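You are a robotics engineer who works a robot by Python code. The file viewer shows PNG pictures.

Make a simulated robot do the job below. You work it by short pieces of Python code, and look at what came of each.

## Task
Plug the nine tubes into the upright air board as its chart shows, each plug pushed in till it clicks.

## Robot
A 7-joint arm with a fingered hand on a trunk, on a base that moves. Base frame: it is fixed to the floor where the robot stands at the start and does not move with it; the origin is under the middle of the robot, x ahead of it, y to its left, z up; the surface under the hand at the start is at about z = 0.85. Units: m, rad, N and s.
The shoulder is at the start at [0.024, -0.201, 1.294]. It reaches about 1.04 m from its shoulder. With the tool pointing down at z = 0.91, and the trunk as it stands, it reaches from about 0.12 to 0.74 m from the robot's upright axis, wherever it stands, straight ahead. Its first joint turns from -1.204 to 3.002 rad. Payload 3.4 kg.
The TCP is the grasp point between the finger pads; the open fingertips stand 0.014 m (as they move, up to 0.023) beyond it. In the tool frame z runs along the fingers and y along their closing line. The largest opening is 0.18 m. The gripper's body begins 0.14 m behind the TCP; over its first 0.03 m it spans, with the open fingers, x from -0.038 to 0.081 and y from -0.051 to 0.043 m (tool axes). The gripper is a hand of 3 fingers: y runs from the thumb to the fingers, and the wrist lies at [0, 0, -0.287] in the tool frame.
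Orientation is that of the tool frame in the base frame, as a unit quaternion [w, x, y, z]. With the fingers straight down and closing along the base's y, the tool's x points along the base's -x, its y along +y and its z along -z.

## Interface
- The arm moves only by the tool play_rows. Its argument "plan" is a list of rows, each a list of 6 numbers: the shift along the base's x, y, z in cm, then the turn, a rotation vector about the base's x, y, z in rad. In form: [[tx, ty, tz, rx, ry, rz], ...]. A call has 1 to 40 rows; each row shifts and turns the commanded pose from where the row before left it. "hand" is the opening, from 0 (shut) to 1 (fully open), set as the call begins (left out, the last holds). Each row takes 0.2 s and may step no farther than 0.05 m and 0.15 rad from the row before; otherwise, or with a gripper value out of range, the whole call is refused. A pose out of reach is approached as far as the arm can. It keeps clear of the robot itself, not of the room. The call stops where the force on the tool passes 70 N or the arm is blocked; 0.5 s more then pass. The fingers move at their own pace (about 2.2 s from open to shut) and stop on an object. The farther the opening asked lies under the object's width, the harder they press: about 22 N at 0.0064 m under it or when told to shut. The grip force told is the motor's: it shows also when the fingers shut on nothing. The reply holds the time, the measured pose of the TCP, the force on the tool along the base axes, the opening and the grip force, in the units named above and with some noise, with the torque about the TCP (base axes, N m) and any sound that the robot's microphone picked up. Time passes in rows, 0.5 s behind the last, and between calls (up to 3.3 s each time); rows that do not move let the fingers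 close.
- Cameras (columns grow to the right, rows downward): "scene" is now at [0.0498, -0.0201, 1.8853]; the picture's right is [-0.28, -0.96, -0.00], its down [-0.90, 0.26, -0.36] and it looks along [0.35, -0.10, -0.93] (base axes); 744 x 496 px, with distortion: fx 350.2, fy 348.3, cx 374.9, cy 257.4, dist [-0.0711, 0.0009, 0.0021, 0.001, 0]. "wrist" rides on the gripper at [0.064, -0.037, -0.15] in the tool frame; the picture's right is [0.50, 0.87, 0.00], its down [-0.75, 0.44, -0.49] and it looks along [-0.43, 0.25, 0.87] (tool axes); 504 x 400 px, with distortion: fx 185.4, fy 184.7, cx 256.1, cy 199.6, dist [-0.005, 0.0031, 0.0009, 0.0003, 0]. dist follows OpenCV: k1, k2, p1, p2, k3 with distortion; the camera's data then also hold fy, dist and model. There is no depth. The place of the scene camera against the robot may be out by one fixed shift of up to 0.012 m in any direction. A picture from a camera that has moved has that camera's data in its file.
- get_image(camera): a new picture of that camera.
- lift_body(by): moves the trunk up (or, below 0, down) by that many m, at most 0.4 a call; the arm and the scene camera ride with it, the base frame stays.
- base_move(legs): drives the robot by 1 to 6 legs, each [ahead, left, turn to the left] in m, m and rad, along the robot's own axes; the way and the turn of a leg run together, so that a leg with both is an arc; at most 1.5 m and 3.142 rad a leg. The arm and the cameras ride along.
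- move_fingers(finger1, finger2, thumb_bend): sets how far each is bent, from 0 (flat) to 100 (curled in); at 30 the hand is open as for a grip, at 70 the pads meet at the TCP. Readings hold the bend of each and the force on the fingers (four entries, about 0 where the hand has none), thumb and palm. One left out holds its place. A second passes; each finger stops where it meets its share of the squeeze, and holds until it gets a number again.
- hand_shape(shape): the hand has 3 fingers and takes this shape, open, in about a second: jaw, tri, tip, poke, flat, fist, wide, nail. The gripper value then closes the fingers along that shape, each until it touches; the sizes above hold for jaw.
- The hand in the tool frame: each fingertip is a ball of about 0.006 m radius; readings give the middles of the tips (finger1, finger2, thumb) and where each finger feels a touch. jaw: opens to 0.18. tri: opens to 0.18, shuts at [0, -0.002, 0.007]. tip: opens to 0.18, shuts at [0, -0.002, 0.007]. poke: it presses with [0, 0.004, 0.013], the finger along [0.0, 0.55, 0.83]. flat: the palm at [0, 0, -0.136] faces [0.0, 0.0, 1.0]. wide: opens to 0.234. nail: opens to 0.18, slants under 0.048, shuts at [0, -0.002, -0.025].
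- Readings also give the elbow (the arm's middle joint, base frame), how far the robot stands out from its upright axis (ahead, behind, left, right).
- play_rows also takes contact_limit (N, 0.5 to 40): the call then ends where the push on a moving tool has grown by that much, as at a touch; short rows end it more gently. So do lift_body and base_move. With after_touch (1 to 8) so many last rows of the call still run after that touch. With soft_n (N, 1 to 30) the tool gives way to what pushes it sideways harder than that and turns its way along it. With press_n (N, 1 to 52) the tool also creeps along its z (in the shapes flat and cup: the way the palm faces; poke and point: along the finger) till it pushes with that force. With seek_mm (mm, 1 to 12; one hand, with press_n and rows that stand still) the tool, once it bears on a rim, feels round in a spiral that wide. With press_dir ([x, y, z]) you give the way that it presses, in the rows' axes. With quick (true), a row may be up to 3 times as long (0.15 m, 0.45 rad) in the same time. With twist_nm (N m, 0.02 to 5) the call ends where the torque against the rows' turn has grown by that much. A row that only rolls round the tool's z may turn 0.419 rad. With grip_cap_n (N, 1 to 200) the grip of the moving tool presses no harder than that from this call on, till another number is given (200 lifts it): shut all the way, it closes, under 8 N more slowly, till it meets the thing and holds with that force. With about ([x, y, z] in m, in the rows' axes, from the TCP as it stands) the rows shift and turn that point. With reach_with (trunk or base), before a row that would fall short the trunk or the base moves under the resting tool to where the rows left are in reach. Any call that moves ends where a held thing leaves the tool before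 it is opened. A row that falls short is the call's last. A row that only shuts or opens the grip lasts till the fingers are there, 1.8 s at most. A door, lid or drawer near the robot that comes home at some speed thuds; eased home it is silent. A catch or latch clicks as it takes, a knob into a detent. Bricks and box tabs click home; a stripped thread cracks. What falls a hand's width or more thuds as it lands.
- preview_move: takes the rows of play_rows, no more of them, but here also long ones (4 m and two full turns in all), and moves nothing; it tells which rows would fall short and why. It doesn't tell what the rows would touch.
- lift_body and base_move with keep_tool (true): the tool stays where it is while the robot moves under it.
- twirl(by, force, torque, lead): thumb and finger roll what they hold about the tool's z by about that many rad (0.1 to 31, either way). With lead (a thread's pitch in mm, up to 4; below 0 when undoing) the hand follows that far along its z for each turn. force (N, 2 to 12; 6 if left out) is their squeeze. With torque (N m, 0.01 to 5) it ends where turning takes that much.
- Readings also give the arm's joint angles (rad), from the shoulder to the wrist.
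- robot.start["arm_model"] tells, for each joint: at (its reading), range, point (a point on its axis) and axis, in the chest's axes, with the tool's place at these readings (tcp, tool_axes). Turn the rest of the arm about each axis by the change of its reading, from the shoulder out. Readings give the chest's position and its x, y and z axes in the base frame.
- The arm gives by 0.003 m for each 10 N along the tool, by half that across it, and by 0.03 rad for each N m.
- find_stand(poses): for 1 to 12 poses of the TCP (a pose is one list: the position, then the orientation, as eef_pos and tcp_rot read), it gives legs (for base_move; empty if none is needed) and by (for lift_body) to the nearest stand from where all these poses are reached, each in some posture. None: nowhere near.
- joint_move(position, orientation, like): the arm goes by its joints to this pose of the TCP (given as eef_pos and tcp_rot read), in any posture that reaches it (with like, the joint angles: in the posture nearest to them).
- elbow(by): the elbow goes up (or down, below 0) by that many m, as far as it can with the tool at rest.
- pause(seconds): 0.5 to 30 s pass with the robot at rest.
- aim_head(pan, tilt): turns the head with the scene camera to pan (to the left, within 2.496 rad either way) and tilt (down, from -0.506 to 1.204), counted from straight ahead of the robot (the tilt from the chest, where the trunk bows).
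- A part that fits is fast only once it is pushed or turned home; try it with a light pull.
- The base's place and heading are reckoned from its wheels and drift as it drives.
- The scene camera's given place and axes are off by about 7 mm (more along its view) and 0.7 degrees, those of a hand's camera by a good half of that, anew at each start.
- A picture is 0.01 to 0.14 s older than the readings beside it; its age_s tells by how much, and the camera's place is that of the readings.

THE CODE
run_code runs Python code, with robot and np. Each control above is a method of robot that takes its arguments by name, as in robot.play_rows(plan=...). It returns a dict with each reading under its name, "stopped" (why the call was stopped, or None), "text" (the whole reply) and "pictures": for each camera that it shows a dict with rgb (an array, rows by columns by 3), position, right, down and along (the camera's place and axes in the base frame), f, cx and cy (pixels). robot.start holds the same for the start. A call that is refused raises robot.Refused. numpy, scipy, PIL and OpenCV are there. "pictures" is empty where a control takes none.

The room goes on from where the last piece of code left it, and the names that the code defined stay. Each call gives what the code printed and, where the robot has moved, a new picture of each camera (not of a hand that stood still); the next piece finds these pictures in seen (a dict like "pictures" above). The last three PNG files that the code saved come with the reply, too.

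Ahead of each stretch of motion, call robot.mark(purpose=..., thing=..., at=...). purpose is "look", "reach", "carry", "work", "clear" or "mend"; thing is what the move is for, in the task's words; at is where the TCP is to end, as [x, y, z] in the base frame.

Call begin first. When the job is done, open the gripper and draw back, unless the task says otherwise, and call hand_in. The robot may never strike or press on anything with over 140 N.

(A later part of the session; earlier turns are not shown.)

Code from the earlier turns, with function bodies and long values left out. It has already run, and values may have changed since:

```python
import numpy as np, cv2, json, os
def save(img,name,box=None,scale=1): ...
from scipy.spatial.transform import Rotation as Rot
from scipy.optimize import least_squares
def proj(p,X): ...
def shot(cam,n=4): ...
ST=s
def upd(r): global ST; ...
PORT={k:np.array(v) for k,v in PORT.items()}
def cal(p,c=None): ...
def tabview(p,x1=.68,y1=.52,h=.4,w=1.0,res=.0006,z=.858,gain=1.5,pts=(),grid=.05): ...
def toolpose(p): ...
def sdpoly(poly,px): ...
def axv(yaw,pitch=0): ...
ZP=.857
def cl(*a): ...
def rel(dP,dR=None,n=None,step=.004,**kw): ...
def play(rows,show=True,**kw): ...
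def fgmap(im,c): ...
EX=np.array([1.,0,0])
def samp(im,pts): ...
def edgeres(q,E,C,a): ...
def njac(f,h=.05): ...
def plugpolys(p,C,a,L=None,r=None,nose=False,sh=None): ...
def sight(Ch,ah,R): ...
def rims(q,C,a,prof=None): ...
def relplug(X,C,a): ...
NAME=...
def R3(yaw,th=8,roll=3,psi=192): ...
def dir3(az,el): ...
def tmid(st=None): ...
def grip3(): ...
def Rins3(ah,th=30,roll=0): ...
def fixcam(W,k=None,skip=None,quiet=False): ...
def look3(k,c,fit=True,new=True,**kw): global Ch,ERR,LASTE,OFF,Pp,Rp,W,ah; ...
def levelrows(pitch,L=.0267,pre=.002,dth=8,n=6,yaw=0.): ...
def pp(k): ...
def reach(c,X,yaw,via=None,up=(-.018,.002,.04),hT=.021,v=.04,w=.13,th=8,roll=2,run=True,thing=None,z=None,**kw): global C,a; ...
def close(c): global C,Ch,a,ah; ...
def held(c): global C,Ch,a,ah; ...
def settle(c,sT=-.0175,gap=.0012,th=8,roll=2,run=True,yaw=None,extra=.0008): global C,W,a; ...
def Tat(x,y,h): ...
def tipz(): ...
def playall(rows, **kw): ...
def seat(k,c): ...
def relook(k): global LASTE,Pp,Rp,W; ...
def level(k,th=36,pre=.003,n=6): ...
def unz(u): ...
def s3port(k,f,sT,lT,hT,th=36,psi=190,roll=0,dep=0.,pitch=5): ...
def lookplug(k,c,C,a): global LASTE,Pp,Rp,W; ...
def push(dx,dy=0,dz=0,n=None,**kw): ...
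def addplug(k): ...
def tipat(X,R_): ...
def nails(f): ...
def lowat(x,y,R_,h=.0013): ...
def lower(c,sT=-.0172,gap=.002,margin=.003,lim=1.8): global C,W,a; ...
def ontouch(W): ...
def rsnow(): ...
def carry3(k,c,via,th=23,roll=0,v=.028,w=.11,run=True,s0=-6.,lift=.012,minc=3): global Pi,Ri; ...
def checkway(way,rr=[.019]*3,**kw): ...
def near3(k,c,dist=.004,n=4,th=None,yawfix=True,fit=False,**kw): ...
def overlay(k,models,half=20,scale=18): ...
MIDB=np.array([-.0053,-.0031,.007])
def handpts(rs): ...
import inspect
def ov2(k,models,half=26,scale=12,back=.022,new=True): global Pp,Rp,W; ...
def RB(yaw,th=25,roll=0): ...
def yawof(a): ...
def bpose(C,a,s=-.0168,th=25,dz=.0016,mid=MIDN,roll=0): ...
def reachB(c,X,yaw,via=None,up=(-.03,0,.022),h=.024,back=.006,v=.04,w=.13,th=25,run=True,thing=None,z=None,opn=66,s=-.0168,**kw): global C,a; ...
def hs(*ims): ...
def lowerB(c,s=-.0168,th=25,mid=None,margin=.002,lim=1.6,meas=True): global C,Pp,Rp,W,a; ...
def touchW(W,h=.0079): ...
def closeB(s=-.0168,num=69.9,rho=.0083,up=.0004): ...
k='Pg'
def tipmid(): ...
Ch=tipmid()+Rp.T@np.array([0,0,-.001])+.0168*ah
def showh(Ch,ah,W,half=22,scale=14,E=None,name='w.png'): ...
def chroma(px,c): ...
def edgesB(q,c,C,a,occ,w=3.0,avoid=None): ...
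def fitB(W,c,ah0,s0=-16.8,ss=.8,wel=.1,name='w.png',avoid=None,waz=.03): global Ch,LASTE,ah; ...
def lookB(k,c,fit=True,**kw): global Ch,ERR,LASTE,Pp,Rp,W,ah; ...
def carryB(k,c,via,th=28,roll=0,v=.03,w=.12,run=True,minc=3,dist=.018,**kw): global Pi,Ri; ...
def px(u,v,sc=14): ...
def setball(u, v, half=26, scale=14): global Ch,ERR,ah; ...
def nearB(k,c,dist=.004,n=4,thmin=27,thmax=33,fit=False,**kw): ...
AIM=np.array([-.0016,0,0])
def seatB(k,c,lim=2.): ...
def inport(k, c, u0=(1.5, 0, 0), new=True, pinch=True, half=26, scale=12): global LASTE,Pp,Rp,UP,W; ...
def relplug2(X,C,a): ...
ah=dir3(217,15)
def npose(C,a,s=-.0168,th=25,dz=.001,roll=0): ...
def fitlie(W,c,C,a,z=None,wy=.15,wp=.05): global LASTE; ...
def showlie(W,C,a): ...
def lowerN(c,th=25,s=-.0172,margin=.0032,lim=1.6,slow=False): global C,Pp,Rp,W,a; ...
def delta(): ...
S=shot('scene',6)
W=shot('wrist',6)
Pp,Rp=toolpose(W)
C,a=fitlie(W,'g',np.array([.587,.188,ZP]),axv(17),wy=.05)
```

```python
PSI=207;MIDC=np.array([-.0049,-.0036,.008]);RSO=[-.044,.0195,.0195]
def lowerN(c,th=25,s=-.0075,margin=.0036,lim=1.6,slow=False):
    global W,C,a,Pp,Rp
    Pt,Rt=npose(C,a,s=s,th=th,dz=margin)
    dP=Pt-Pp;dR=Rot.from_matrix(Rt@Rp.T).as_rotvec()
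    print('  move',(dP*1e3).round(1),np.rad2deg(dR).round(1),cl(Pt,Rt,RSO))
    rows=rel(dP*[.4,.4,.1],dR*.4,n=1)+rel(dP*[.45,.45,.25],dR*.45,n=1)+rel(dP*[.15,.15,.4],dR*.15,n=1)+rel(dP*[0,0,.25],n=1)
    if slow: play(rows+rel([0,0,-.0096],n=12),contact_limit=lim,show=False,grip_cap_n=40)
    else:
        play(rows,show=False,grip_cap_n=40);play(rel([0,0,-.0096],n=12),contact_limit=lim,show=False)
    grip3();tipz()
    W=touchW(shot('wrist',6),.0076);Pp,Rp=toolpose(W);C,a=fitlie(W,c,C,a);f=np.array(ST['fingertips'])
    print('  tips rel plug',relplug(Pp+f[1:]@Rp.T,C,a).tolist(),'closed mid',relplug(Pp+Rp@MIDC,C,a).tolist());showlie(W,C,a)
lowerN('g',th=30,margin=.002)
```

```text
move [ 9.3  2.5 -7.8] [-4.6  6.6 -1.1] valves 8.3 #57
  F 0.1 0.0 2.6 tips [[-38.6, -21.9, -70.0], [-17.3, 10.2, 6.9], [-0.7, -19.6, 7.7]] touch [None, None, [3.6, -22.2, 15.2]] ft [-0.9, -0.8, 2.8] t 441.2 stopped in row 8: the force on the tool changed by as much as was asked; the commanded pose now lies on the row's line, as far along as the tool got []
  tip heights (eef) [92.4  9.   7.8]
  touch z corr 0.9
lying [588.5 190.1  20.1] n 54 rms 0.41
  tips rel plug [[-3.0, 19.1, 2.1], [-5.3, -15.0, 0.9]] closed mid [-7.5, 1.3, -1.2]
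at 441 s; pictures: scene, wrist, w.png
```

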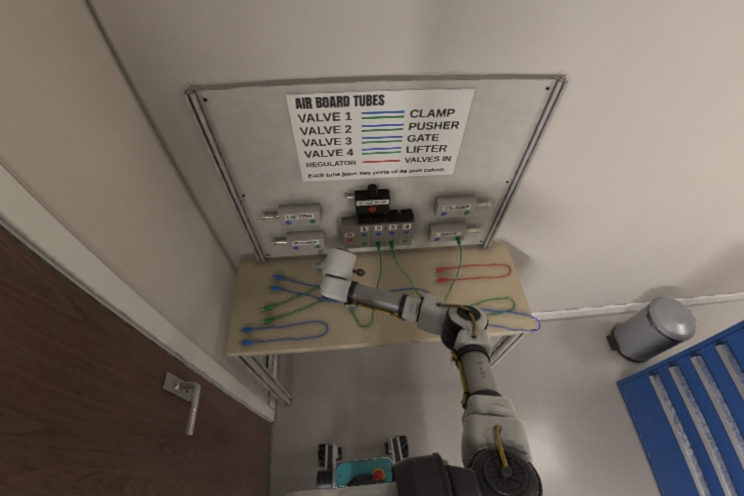

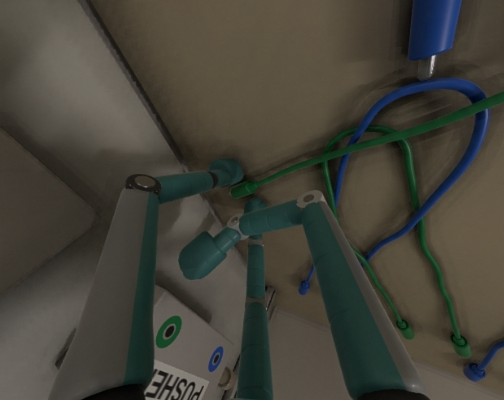

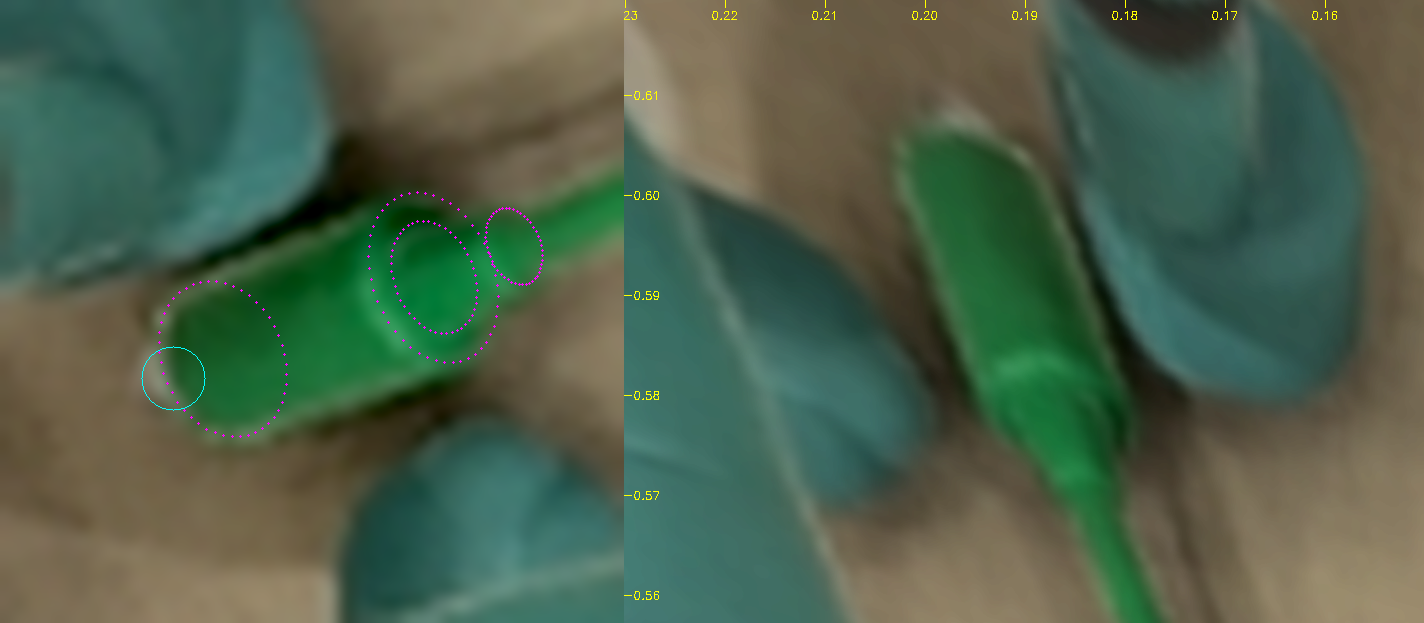

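```python
def closeN(c,s=-.0072,zt=.0010,f2=69.5,th=68.9,el=30):
    e=relplug(Pp+Rp@MIDC,C,a)/1e3;l=np.cross([0,0,1],a);Fz=max(0,ST['ft_force'][2])
    dP=np.clip(s-e[0],-.003,.003)*a-e[1]*l;dP[2]=zt-e[2]+.00025*Fz
    print('  shift',(dP*1e3).round(1));play(rel(dP,n=1),show=False)
    upd(robot.move_fingers(finger2=f2,thumb_bend=th));grip3();tipz();print(ST['bend'])
    global W
    W=shot('wrist',6)
    if tmid() is not None: fitB(W,c,dir3(PSI,el),s0=s*1e3,ss=.25,wel=.1);delta()
closeN('g')
```

```text
shift [ 0.7 -1.1  2.9]
  F 0.0 8.1 7.5 tips [[-38.6, -21.9, -70.0], [-9.9, 6.2, 9.6], [0.3, -11.4, 8.4]] touch [None, [-6.3, 3.0, 8.8], [-0.8, -8.8, 8.7]] ft [0.6, 0.36, 1.43] t 443.1  []
  tip heights (eef) [96.5  8.4  8.9]
[100.0, 68.0, 68.0]
inhand az 213.1 el 26.7 pinch at [-4.4 -0.5 -0.1] ball [-21.  -13.7  18.9] n 25 rms 0.44
  contact offset: forward -0.9 down 0.2 | tips apart 20.4 touches apart 13.0
at 443 s; pictures: scene, wrist, w.png
```

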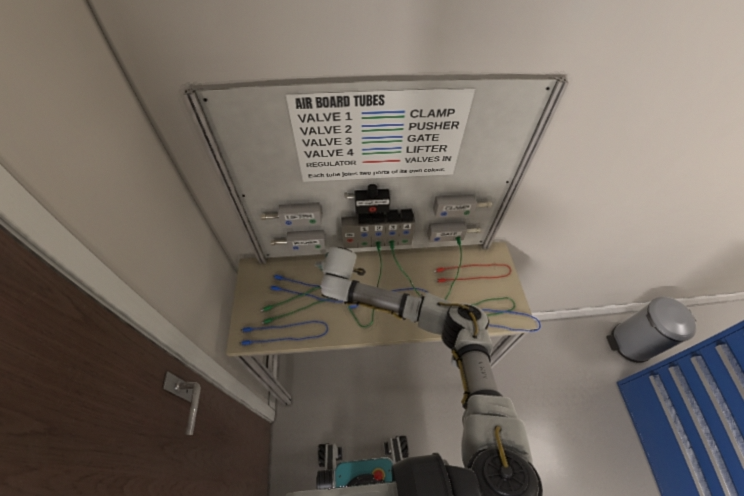

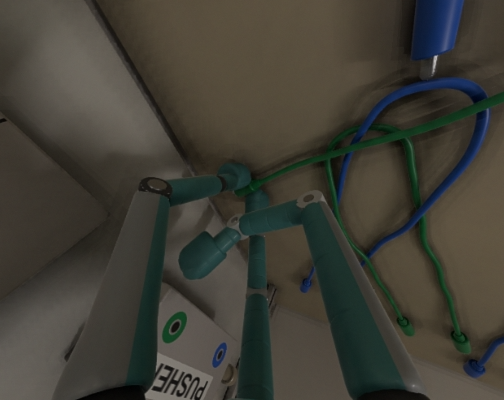

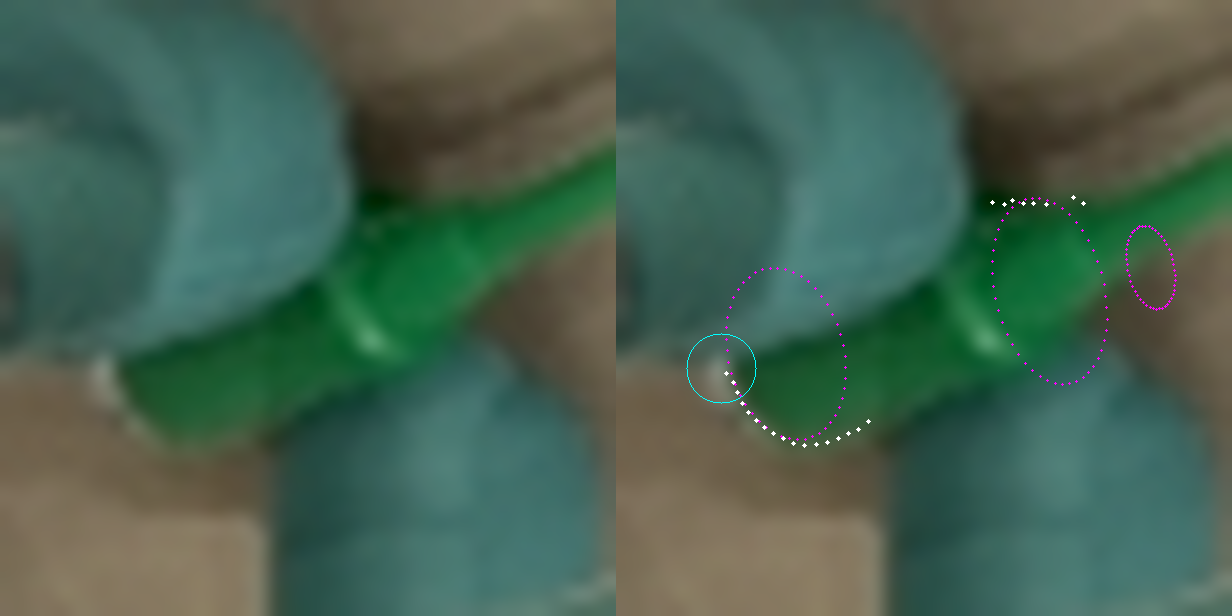

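```python
def edgesB(q,c,C,a,occ,w=3.0,avoid=None):
    pl=plugpolys(q,C,a);im=q['rgb'].astype(float);out=[];e=proj(q,np.array([C-.0205*a,C-.0185*a]))
    for i in (0,1):
      poly=pl[i];cen=poly.mean(0);seg=np.roll(poly,-1,0)-poly;L=np.linalg.norm(seg,axis=1);cum=np.r_[0,np.cumsum(L)]
      for s_ in np.arange(0,cum[-1],.8):
        j=min(np.searchsorted(cum,s_,'right')-1,len(L)-1);pt=poly[j]+seg[j]*(s_-cum[j])/max(L[j],1e-9);n=np.array([seg[j,1],-seg[j,0]])/max(L[j],1e-9)
        if n@(pt-cen)<0: n=-n
        if min(sdpoly(pl[m],(pt+n*1.0)[None])[0] for m in range(3) if m!=i)<.6: continue
        if i==1 and (pt-e[0])@(e[1]-e[0])<0: continue
        t=np.arange(-w-2.5,w+2.51,.25);pr=samp(im,pt+t[:,None]*n);ch=chroma(pr,c)
        bg=ch[-5:].mean();fg=ch[:int((w+2.5)*4)].max()
        if fg-bg<16 or bg>(6 if c!='r' else 24): continue
        kk=np.where(ch>=(fg+bg)/2)[0].max()
        if kk>=len(t)-6: continue
        fg=ch[max(0,kk-9):kk+1].max();lv=(fg+bg)/2;kk=np.where(ch>=lv)[0].max()
        if kk>=len(t)-4 or fg-bg<14: continue
        t0=t[kk]+.25*(ch[kk]-lv)/(ch[kk]-ch[kk+1])
        if abs(t0)>w: continue
        pin=samp(im,(pt+(t0-1.6)*n)[None])[0];o=np.round(pt+(t0+2.2)*n).astype(int)
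        if occ[o[1],o[0]]: continue
        if c in 'gb' and (pin[1]-pin[2])*(1 if c=='g' else -1)<10: continue
        p_=pt+t0*n
        if avoid is not None and any(np.linalg.norm(p_-u_)<r_ for u_,r_ in avoid): continue
        out.append((i,*p_))
    return np.array(out).reshape(-1,3)
robot.mark(purpose='carry',thing='plug to port '+NAME[k],at=(PORT[k]-[.04,0,0]).round(3).tolist())
playall(rel([-.002,0,.005],n=1)+rel([-.012,0,.006],n=1)+rel([-.028,.001,.01],n=3));grip3();print(ST['bend'])
W=shot('wrist',6);fitB(W,'g',dir3(206,32),s0=-8,ss=.4,wel=.08);delta()
```

```text
F 0.1 7.4 7.0 tips [[-38.6, -21.9, -70.0], [-8.6, 6.7, 9.0], [0.0, -11.3, 7.0]] touch [None, [-6.3, 3.3, 9.2], [-0.8, -6.6, 9.4]] ft [1.1, -0.5, 0.4] t 444.6  []
[100.0, 68.0, 68.0]
inhand az 201.3 el 33.6 pinch at [-6.6  1.2  0.6] ball [-22.3 -10.2  23.7] n 34 rms 0.29
  contact offset: forward -0.1 down 1.6 | tips apart 20.0 touches apart 11.3
at 445 s; pictures: scene, wrist, w.png
```

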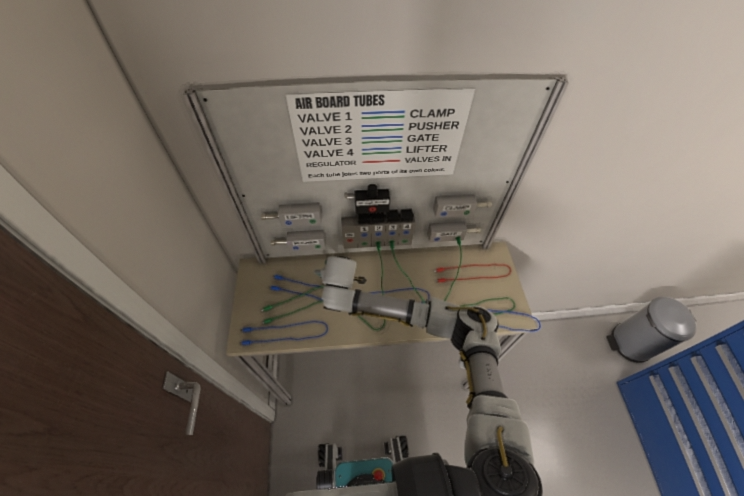

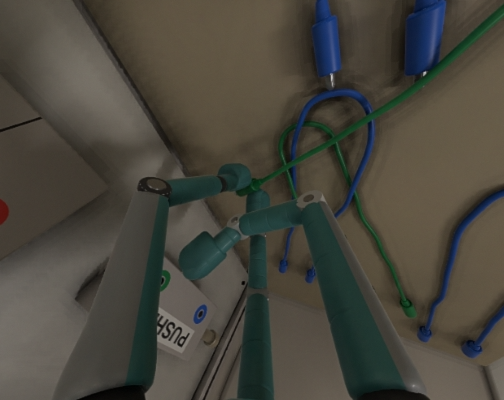

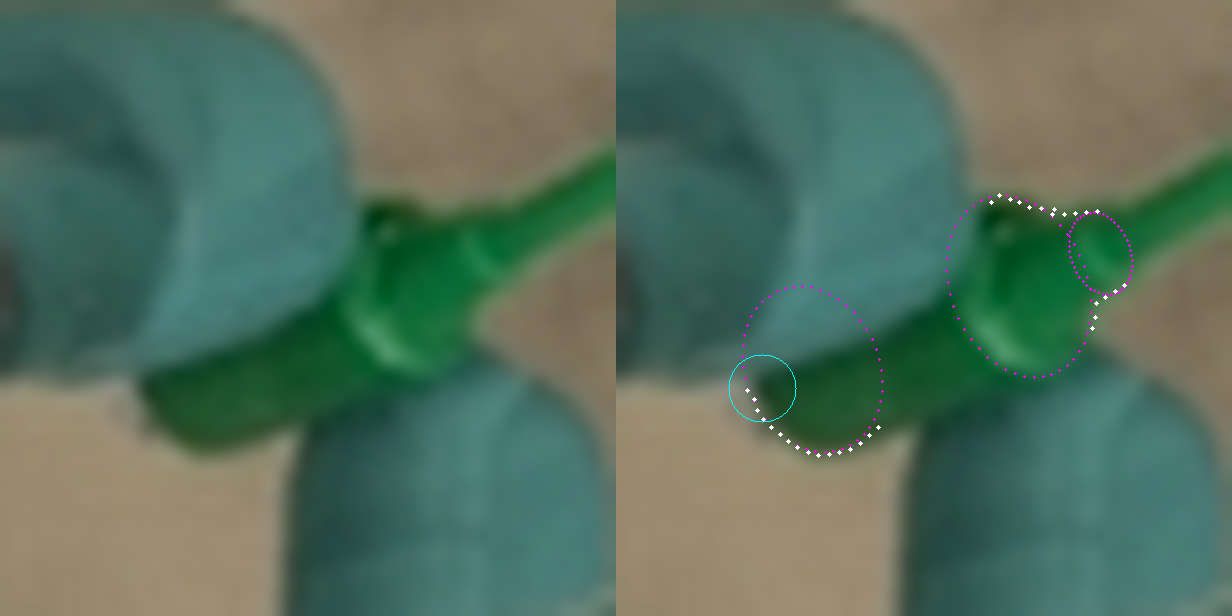

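```python
carryB('Pg','g',[((.518,.205,.93),.45)],th=32,s0=-6.8,ss=.4,wel=.08,dist=.013);delta()
```

```text
way: 7 rows, least clearance P 29.5 #21 at row 6 | every row is in reach
at hole P 15.4 #21 home P 5.4 #21 sight [ 0.78  0.27 -0.57]
  F 0.0 6.8 6.8 tips [[-38.6, -21.9, -70.0], [-7.2, 7.6, 8.6], [0.0, -11.3, 7.0]] touch [None, [-5.6, 3.4, 9.7], [-0.2, -7.5, 8.7]] ft [-0.7, -0.8, -0.2] t 446.4  []
[1.175, 0.134, -1.321, 1.566, 0.613, -1.6, -0.656]
portfit n 32 r 9.31 rms 0.19
fixcam ['Lb', 'Ir', '1b', '1g', 'Pg'] [ 0.26  1.93  1.12  0.06 -0.12 -0.12] res px 0.21
inhand az 191.8 el 32.9 pinch at [-6.1  0.4  0.2] ball [-22.9  -6.7  22.8] n 17 rms 0.13
ball-port [-14.3  -0.3   5.1] plug yaw 7.9 pitch -1.4
  contact offset: forward 0.2 down 1.5 | tips apart 20.3 touches apart 12.2
at 446 s; pictures: scene, wrist, w.png
```

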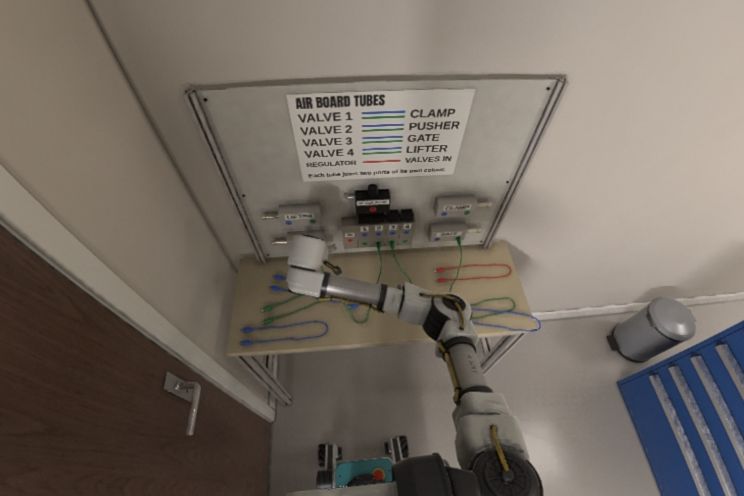

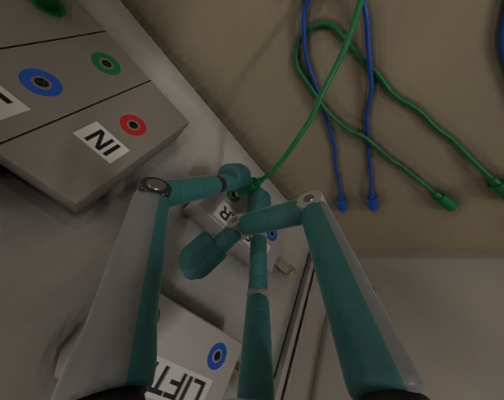

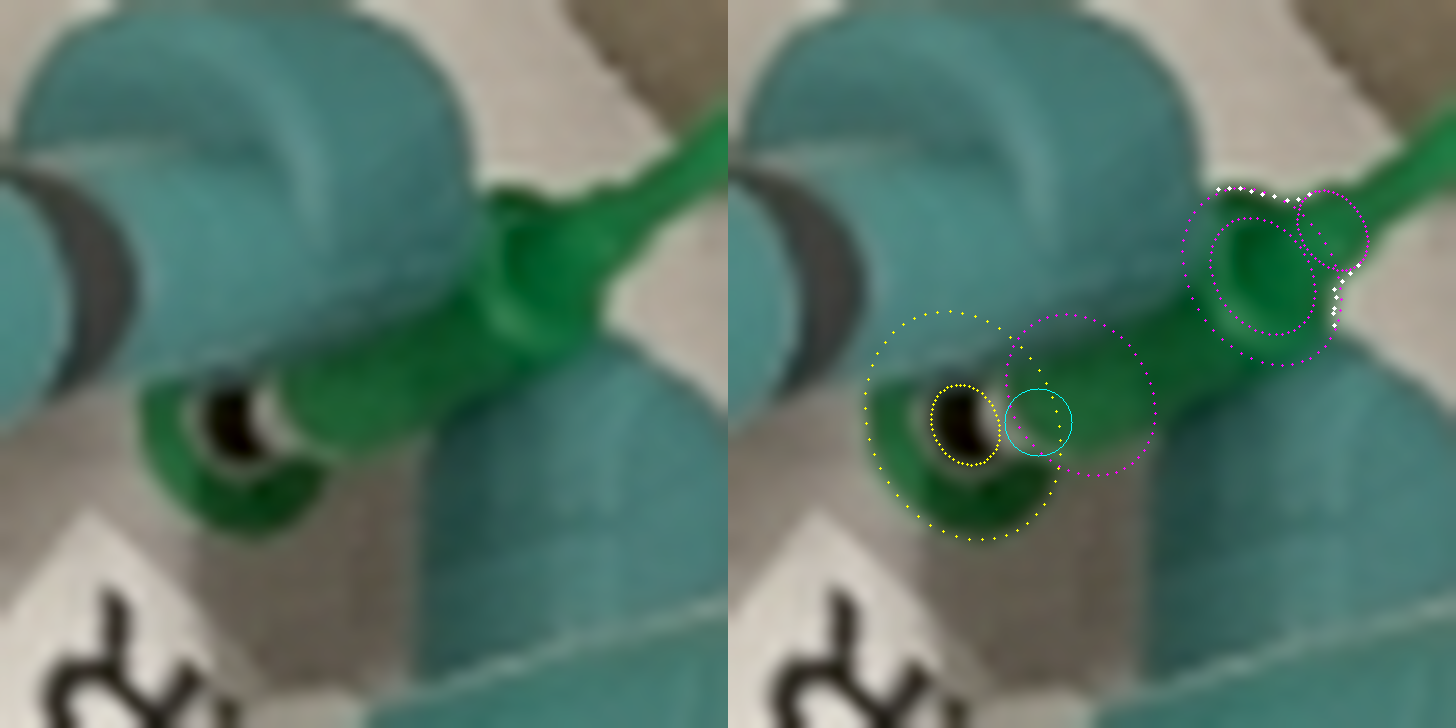

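```python
setball(290,409)
nearB(k,'g',thmin=27,thmax=34,n=3);delta()
```

```text
setball: shift [ 0.1 -1.8  0.3] ball-port [-13.6  -2.    5.2] yaw 3.8 pitch -1.3
move [ 8.7  3.3 -3.7] tilt 33.1 clear 5 mm in P 11.4 #21
  F 0.0 6.7 6.7 tips [[-38.6, -21.9, -70.0], [-7.2, 7.6, 8.6], [0.0, -11.3, 7.0]] touch [None, [-4.9, 3.8, 10.4], [0.5, -7.4, 8.4]] ft [-0.7, -0.5, -0.5] t 447.5  []
portfit n 30 r 9.31 rms 0.20
fixcam ['Lb', 'Ir', '1b', '1g', 'Pg'] [-0.56  1.17  1.61  0.01 -0.09 -0.04] res px 0.18
ball-port [-4.8 -0.7  1.7] plug yaw 0.0 pitch -0.1
  contact offset: forward -0.3 down 2.1 | tips apart 20.3 touches apart 12.6
at 447 s; pictures: scene, wrist, w.png
```

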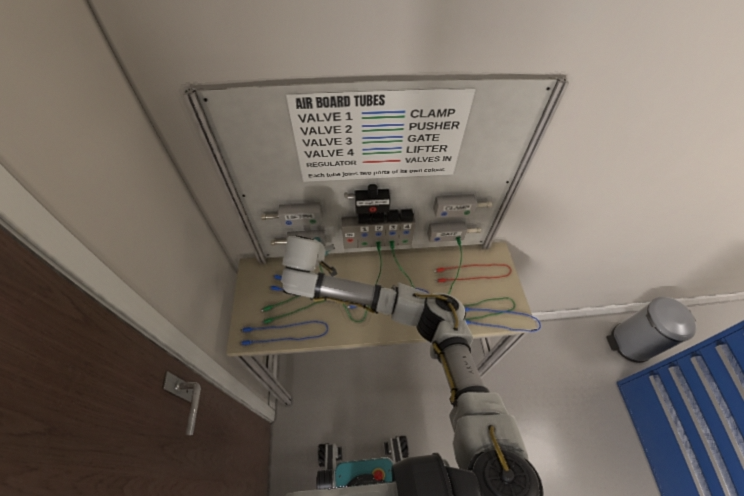

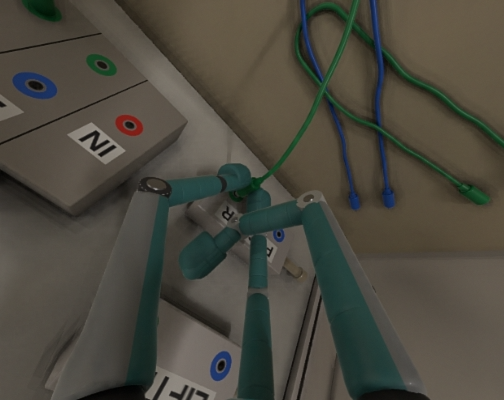

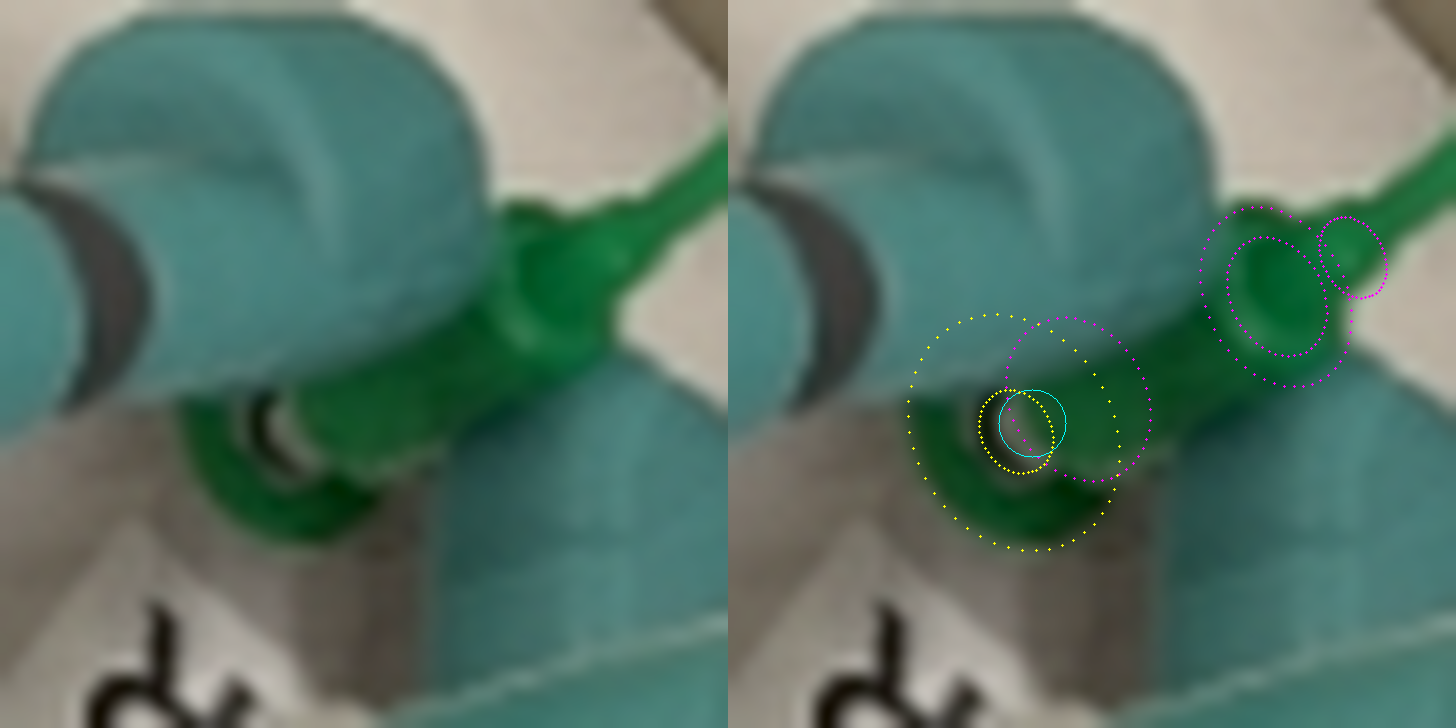

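```python
sv=sight(Ch,ah,Rp);dP=AIM-ERR
playall(rel(dP*.6,n=1)+rel(dP*.4,n=1)+rel([.0055,0,-.0003],n=4)+[[0]*6]*2);grip3();delta()
C,a=inport(k,'g',(2.,0,0))
```

```text
F 0.0 6.9 7.9 tips [[-38.6, -21.9, -70.0], [-5.3, 7.7, 7.8], [0.0, -11.3, 7.0]] touch [None, [-2.6, 4.6, 9.2], [-0.4, -7.2, 7.8]] ft [-3.27, -0.75, -0.04] t 449.2  []
  contact offset: forward -0.4 down 1.6 | tips apart 19.7 touches apart 12.1
in port: dep -0.2 yaw 1.4 pitch -1.4 n 18 tips rel [[-4.7, 11.1, 1.1], [-5.3, -8.5, 2.9]] pinch [-5.4, 1.4, 0.4]
at 449 s; pictures: scene, wrist, w.png
```

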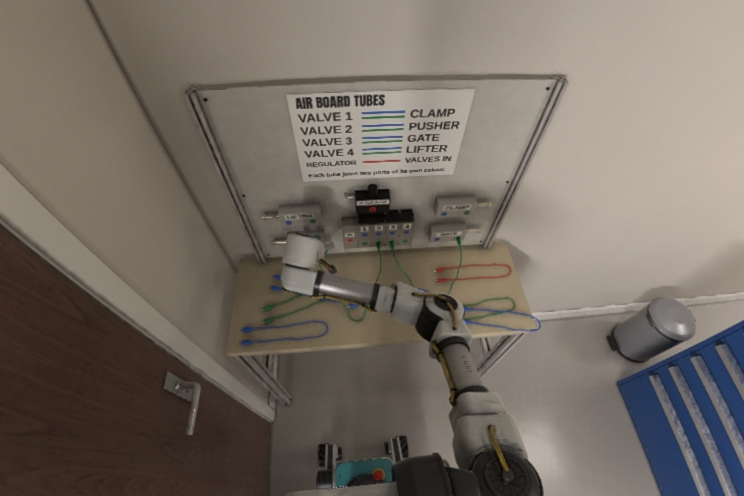

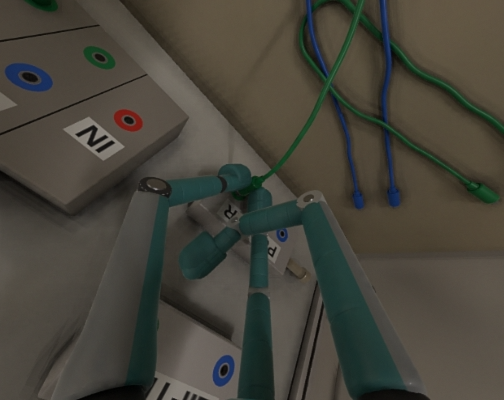

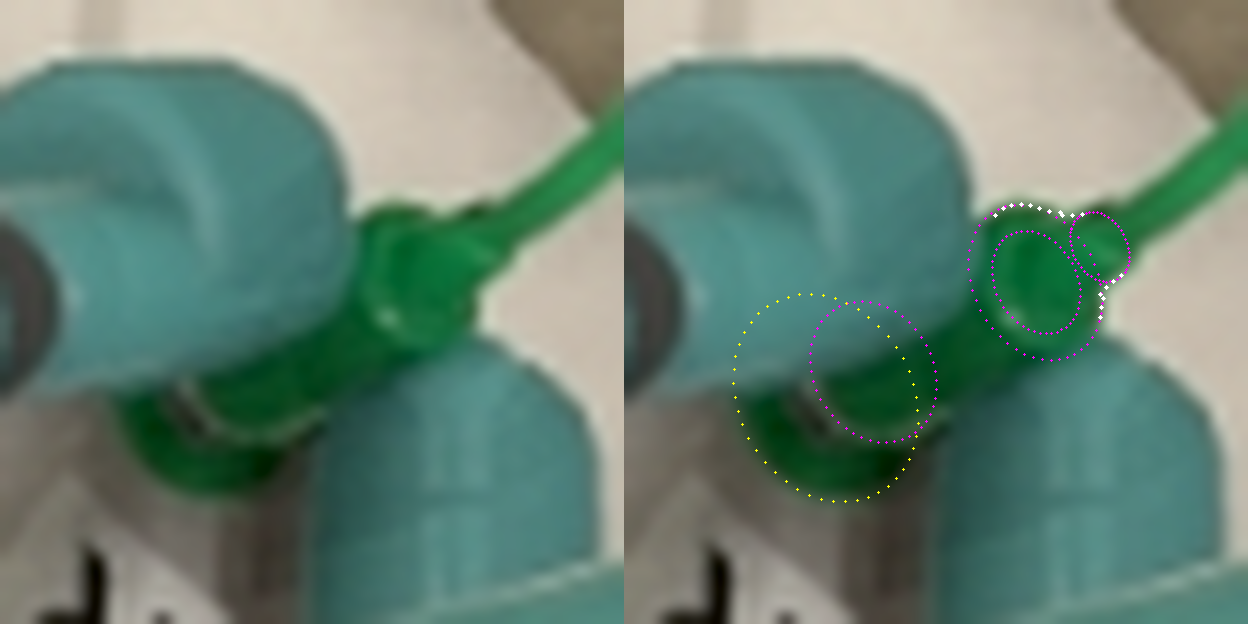

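```python
LOG=[(Pp.copy(),ST['mean force'])]
h=push(.004,-.0006,0,n=3);delta()
C,a=inport(k,'g',(2.5,0,0));LOG.append((Pp.copy(),ST['mean force']));print(Pp,LOG[0][0])
```

```text
F 0.0 6.9 8.8 tips [[-38.6, -21.9, -70.0], [-2.4, 8.4, 7.7], [0.0, -11.3, 7.0]] touch [None, [-1.3, 5.1, 9.1], [-0.1, -7.3, 7.7]] ft [-5.58, -1.34, -0.38] t 450.2  []
  contact offset: forward 0.1 down 1.2 | tips apart 19.9 touches apart 12.5
in port: dep 0.8 yaw 3.5 pitch 1.5 n 21 tips rel [[-4.4, 11.2, -0.1], [-3.1, -8.3, 3.2]] pinch [-3.7, 1.6, 0.3]
[0.5631 0.2208 0.9813] [0.5598 0.2214 0.9822]
at 450 s; pictures: scene, wrist, w.png
```

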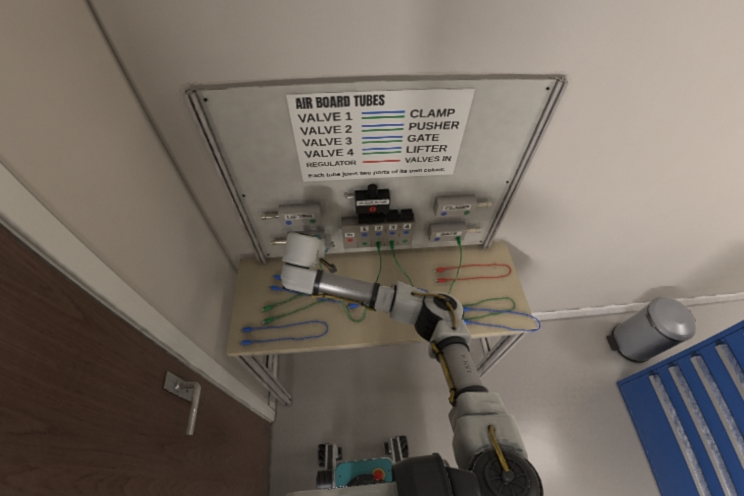

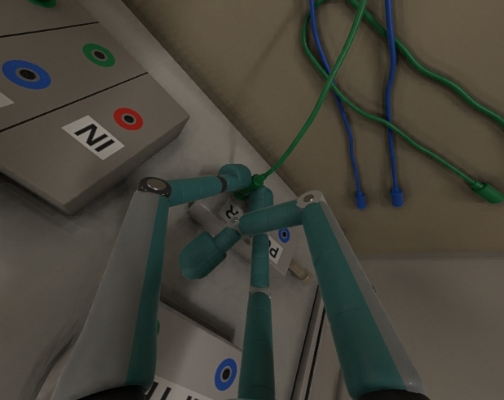

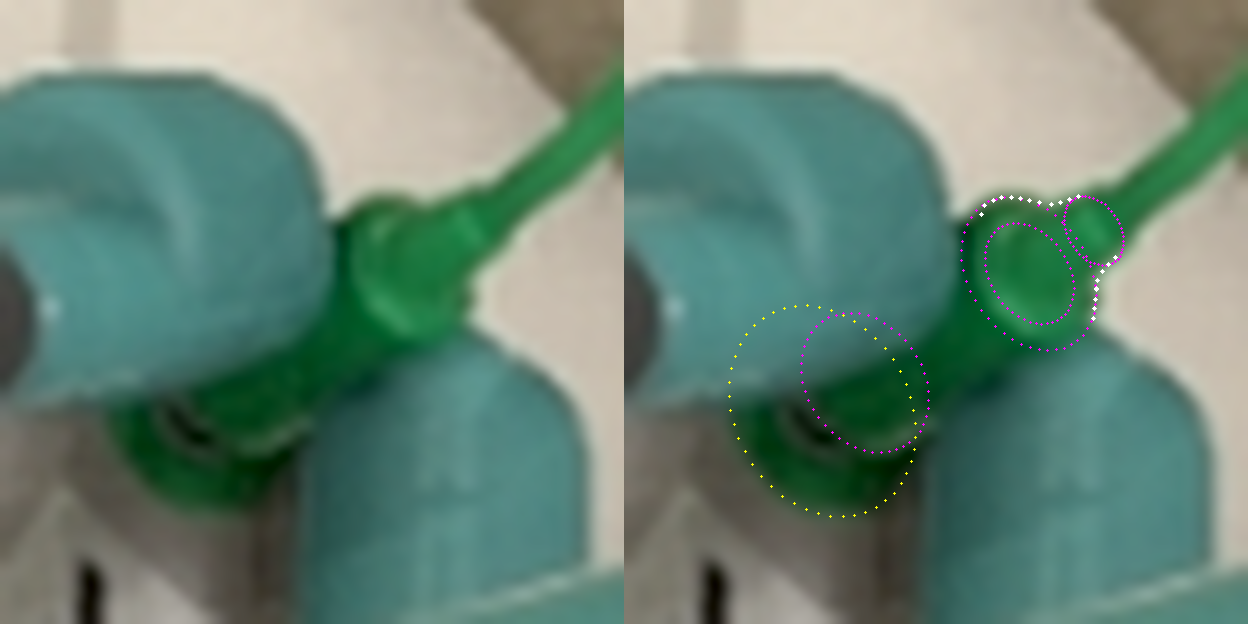

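```python
h=push(.0003,.0008,-.004,n=3);delta()
C,a=inport(k,'g',(1.5,1,10));print(Pp)
```

```text
F 0.1 1.2 3.0 tips [[-38.6, -21.9, -70.0], [-1.5, 8.5, 7.1], [-0.6, -10.7, 7.7]] touch [None, [0.2, 4.6, 9.2], [0.5, -8.7, 10.2]] ft [-1.65, -1.5, 2.93] t 451.8  []
  contact offset: forward 0.4 down 2.5 | tips apart 19.2 touches apart 13.3
in port: dep 2.1 yaw 0.4 pitch 9.1 n 33 tips rel [[-4.9, 11.2, 1.6], [-0.4, -7.3, 3.8]] pinch [-2.7, 0.5, 0.3]
[0.5656 0.2223 0.9798]
at 452 s; pictures: scene, wrist, w.png
```

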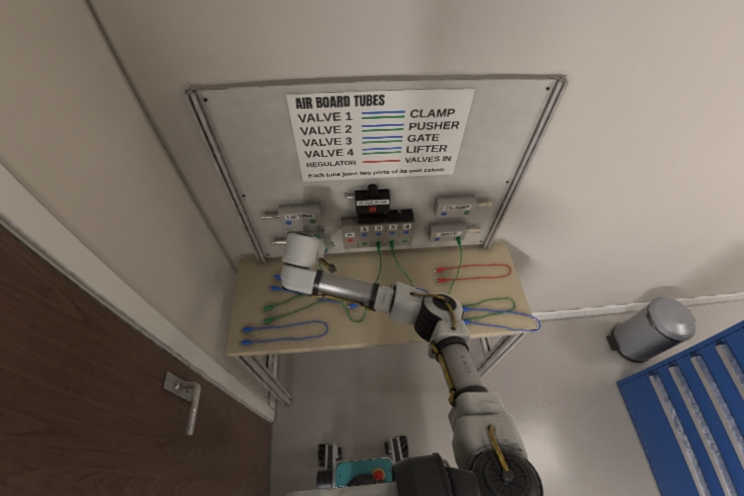

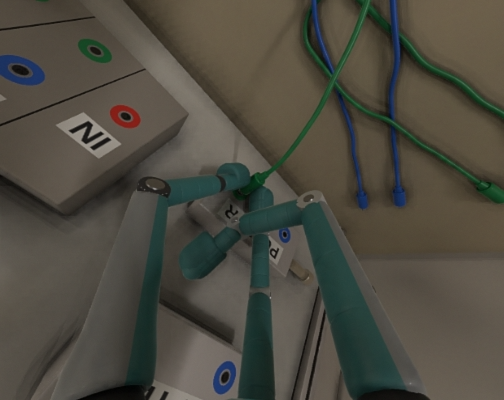

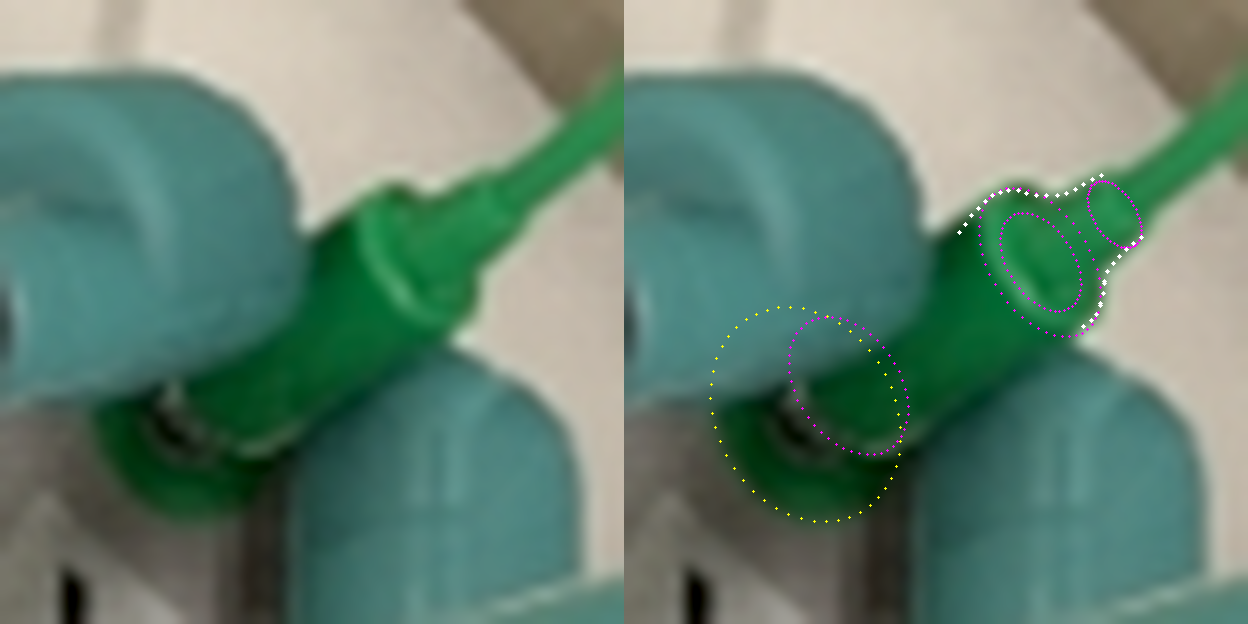

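```python
upd(robot.move_fingers(finger2=66.3,thumb_bend=66.3));grip3()
C,a=inport(k,'g',(1.5,0,8));print(Pp)
```

```text
F 0.0 0.0 0.0 tips [[-38.6, -21.9, -70.0], [-12.7, 8.1, 8.5], [-0.1, -15.8, 7.1]] touch [None, None, None] ft [-0.33, -0.12, 0.74] t 453.0  []
in port: dep 7.3 yaw -5.5 pitch 25.5 n 48 tips rel [[0.6, 12.0, 9.4], [-1.9, -14.9, 10.0]] 
[0.5656 0.2221 0.9777]
at 453 s; pictures: scene, wrist, w.png
```

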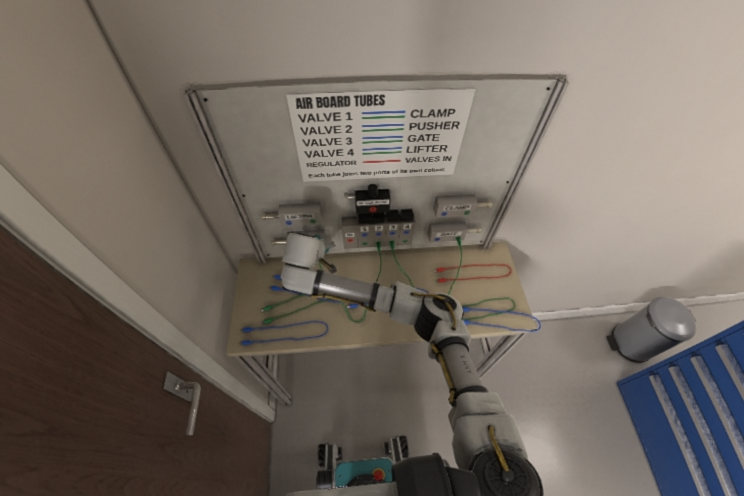

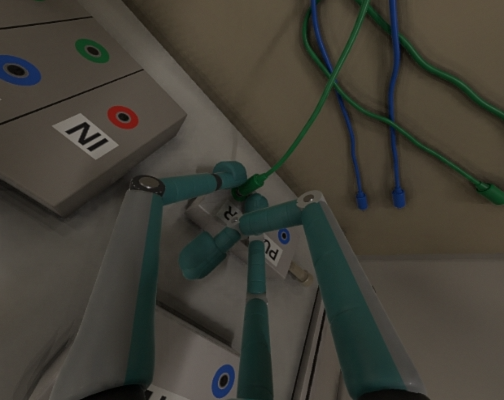

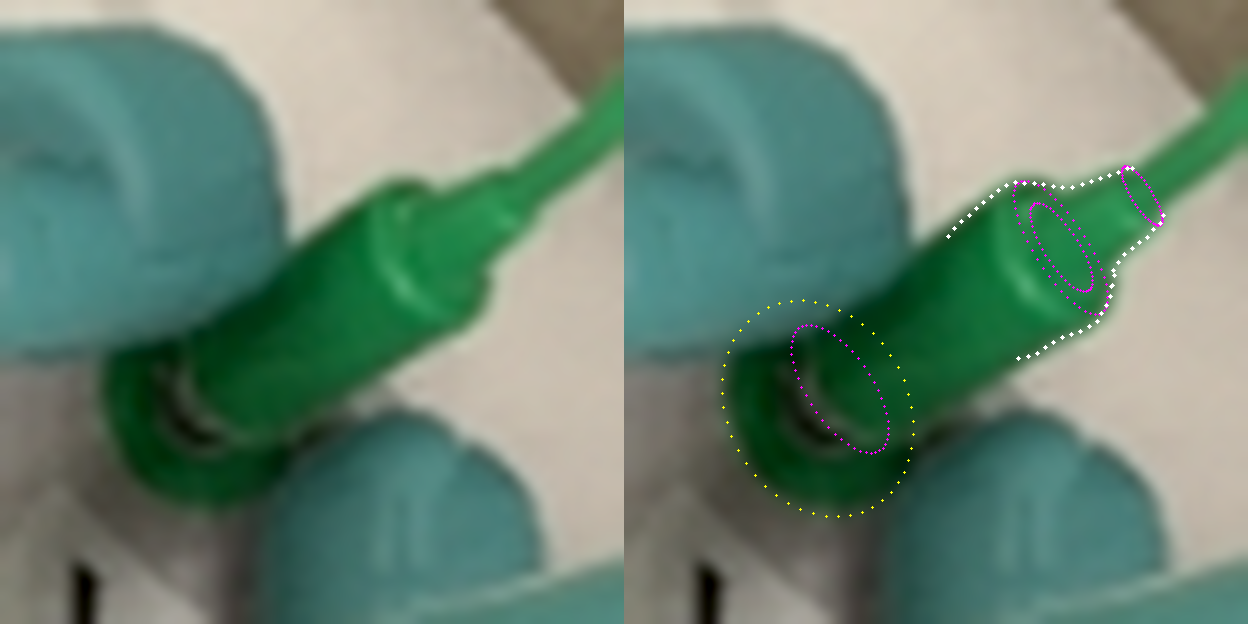

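```python
src=inspect.getsource(inport).replace("pinch=True,half","pinch=True,wd=.25,half").replace("[.25,.03,.03]","[wd,.03,.03]");exec(src)
C,a=inport(k,'g',(1.2,0,10),new=False,wd=4)
def neckrows(C,a,th=28,psi=208,s=-.0172,dz=-.0004,n=3):
    Rt=R3(0,th,0,psi);mid=np.array([-.0039,-.0022,.008]);Pt=C+s*a+[0,0,dz]-Rt@mid
    dP=Pt-Pp;dR=Rot.from_matrix(Rt@Rp.T).as_rotvec();f=np.array(ST['fingertips'])[1:]
    print('  move',(dP*1e3).round(1),np.rad2deg(dR).round(1))
    wts=[([.45,.35,.15],.3),([.4,.4,.45],.4),([.15,.25,.4],.3)];rows=[];P_,R_=Pp.copy(),Rp.copy()
    for wv,wr in wts:
        rows+=rel(dP*wv,dR*wr,n=1);P_=P_+dP*wv;R_=Rot.from_rotvec(dR*wr).as_matrix()@R_;print('    tips',relplug(P_+f@R_.T,C,a).tolist())
    return rows
rows=neckrows(C,a)
```

```text
in port: dep 1.2 yaw 1.9 pitch 6.9 n 41 tips rel [[6.3, 14.4, 1.9], [0.3, -12.0, 2.2]] 
  move [-17.4  -3.7  -2.4] [-3.1  5.1  9.4]
    tips [[-2.3, 14.0, 2.0], [-6.9, -12.7, 2.7]]
    tips [[-10.4, 13.5, 1.2], [-13.1, -13.4, 2.3]]
    tips [[-13.9, 13.1, 0.1], [-15.2, -13.9, 1.6]]
at 453 s; pictures: w.png
```

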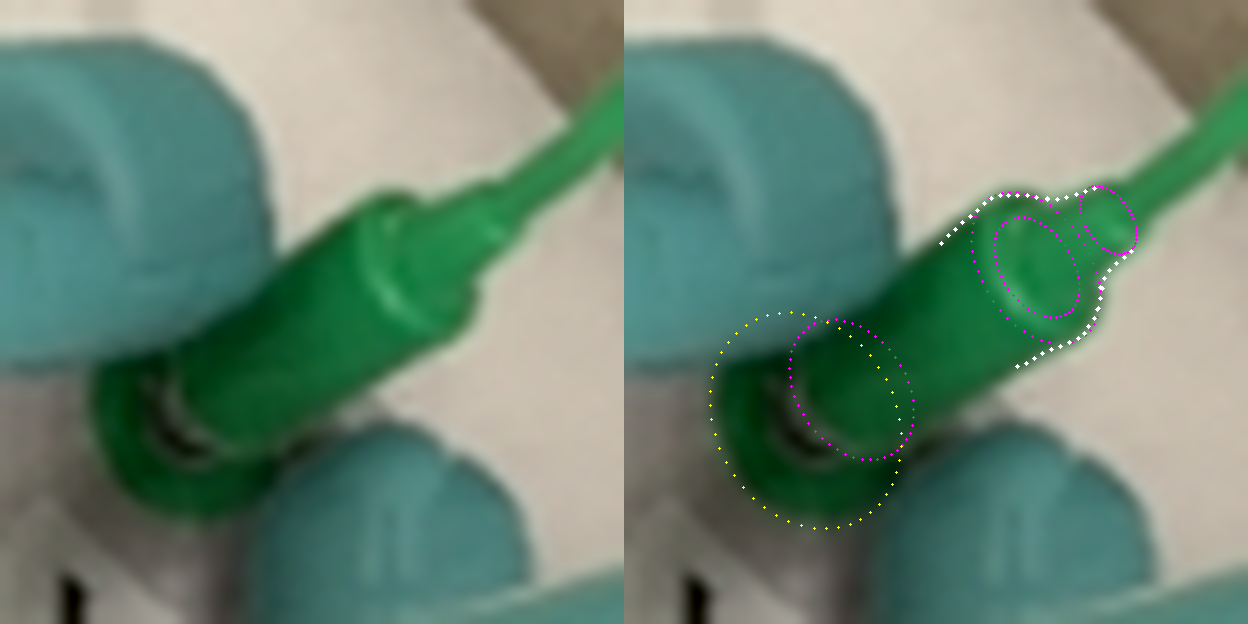

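```python
Wa=dict(W)
robot.mark(purpose='reach',thing='rim of the plug in port '+NAME[k],at=(Pp+[-.017,-.004,-.002]).round(3).tolist())
play(rows,show=False);grip3()
def inport2(k,c,Ws,u0=(1.5,0,8),wd=.5):
    # two-view fit of a hanging plug
    global UP
    u=np.array(u0,float);u0=u.copy();qs=[cal(w_) for w_ in Ws];occs=[~fgmap(q['rgb'],c)[1] for q in qs]
    def un(u): aa=axv(u[1],u[2]);return PORT[k]+[u[0]/1e3,0,0]-.0195*aa,aa
    for it in range(3):
        Es=[]
        for q,occ in zip(qs,occs):
            ring=rims(q,PORT[k],EX,[(0,10.6)])[0].astype(np.float32);E=edgesB(q,c,*un(u),occ,w=3.5 if it==0 else 2.5)
            if len(E): E=E[np.array([cv2.pointPolygonTest(ring,(float(e[1]),float(e[2])),False)<0 for e in E])]
            Es.append(E)
        fu=lambda u:np.concatenate([(u-u0)*[wd,.03,.03]]+[edgeres(q,E,*un(u))*.8 for q,E in zip(qs,Es) if len(E)])
        u=least_squares(fu,u,loss='soft_l1',f_scale=.5,jac=njac(fu)).x
    print('two views: dep %.1f yaw %.1f pitch %.1f'%tuple(u),[len(E) for E in Es]);UP=u;return un(u)
C,a=inport(k,'g',(1.2,1.9,7),wd=4)
C2,a2=inport2(k,'g',[Wa,W],UP);print(relplug(Pp+Rp@np.array([-.0039,-.0022,.008]),C,a),relplug(Pp+Rp@np.array([-.0039,-.0022,.008]),C2,a2))
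```

```text
F 0.1 0.1 0.0 tips [[-38.6, -21.9, -70.0], [-12.8, 8.2, 6.6], [-0.1, -15.8, 7.1]] touch [None, None, None] ft [0.1, 0.2, -0.3] t 454.2  []
in port: dep 1.2 yaw 3.5 pitch 5.0 n 22 tips rel [[-13.5, 13.8, 1.2], [-15.0, -13.3, 0.8]] 
two views: dep 4.6 yaw -1.5 pitch 15.5 [44, 26]
[-16.5   0.6  -1.3] [-19.3  -2.6   6.1]
at 454 s; pictures: scene, wrist, w.png
```

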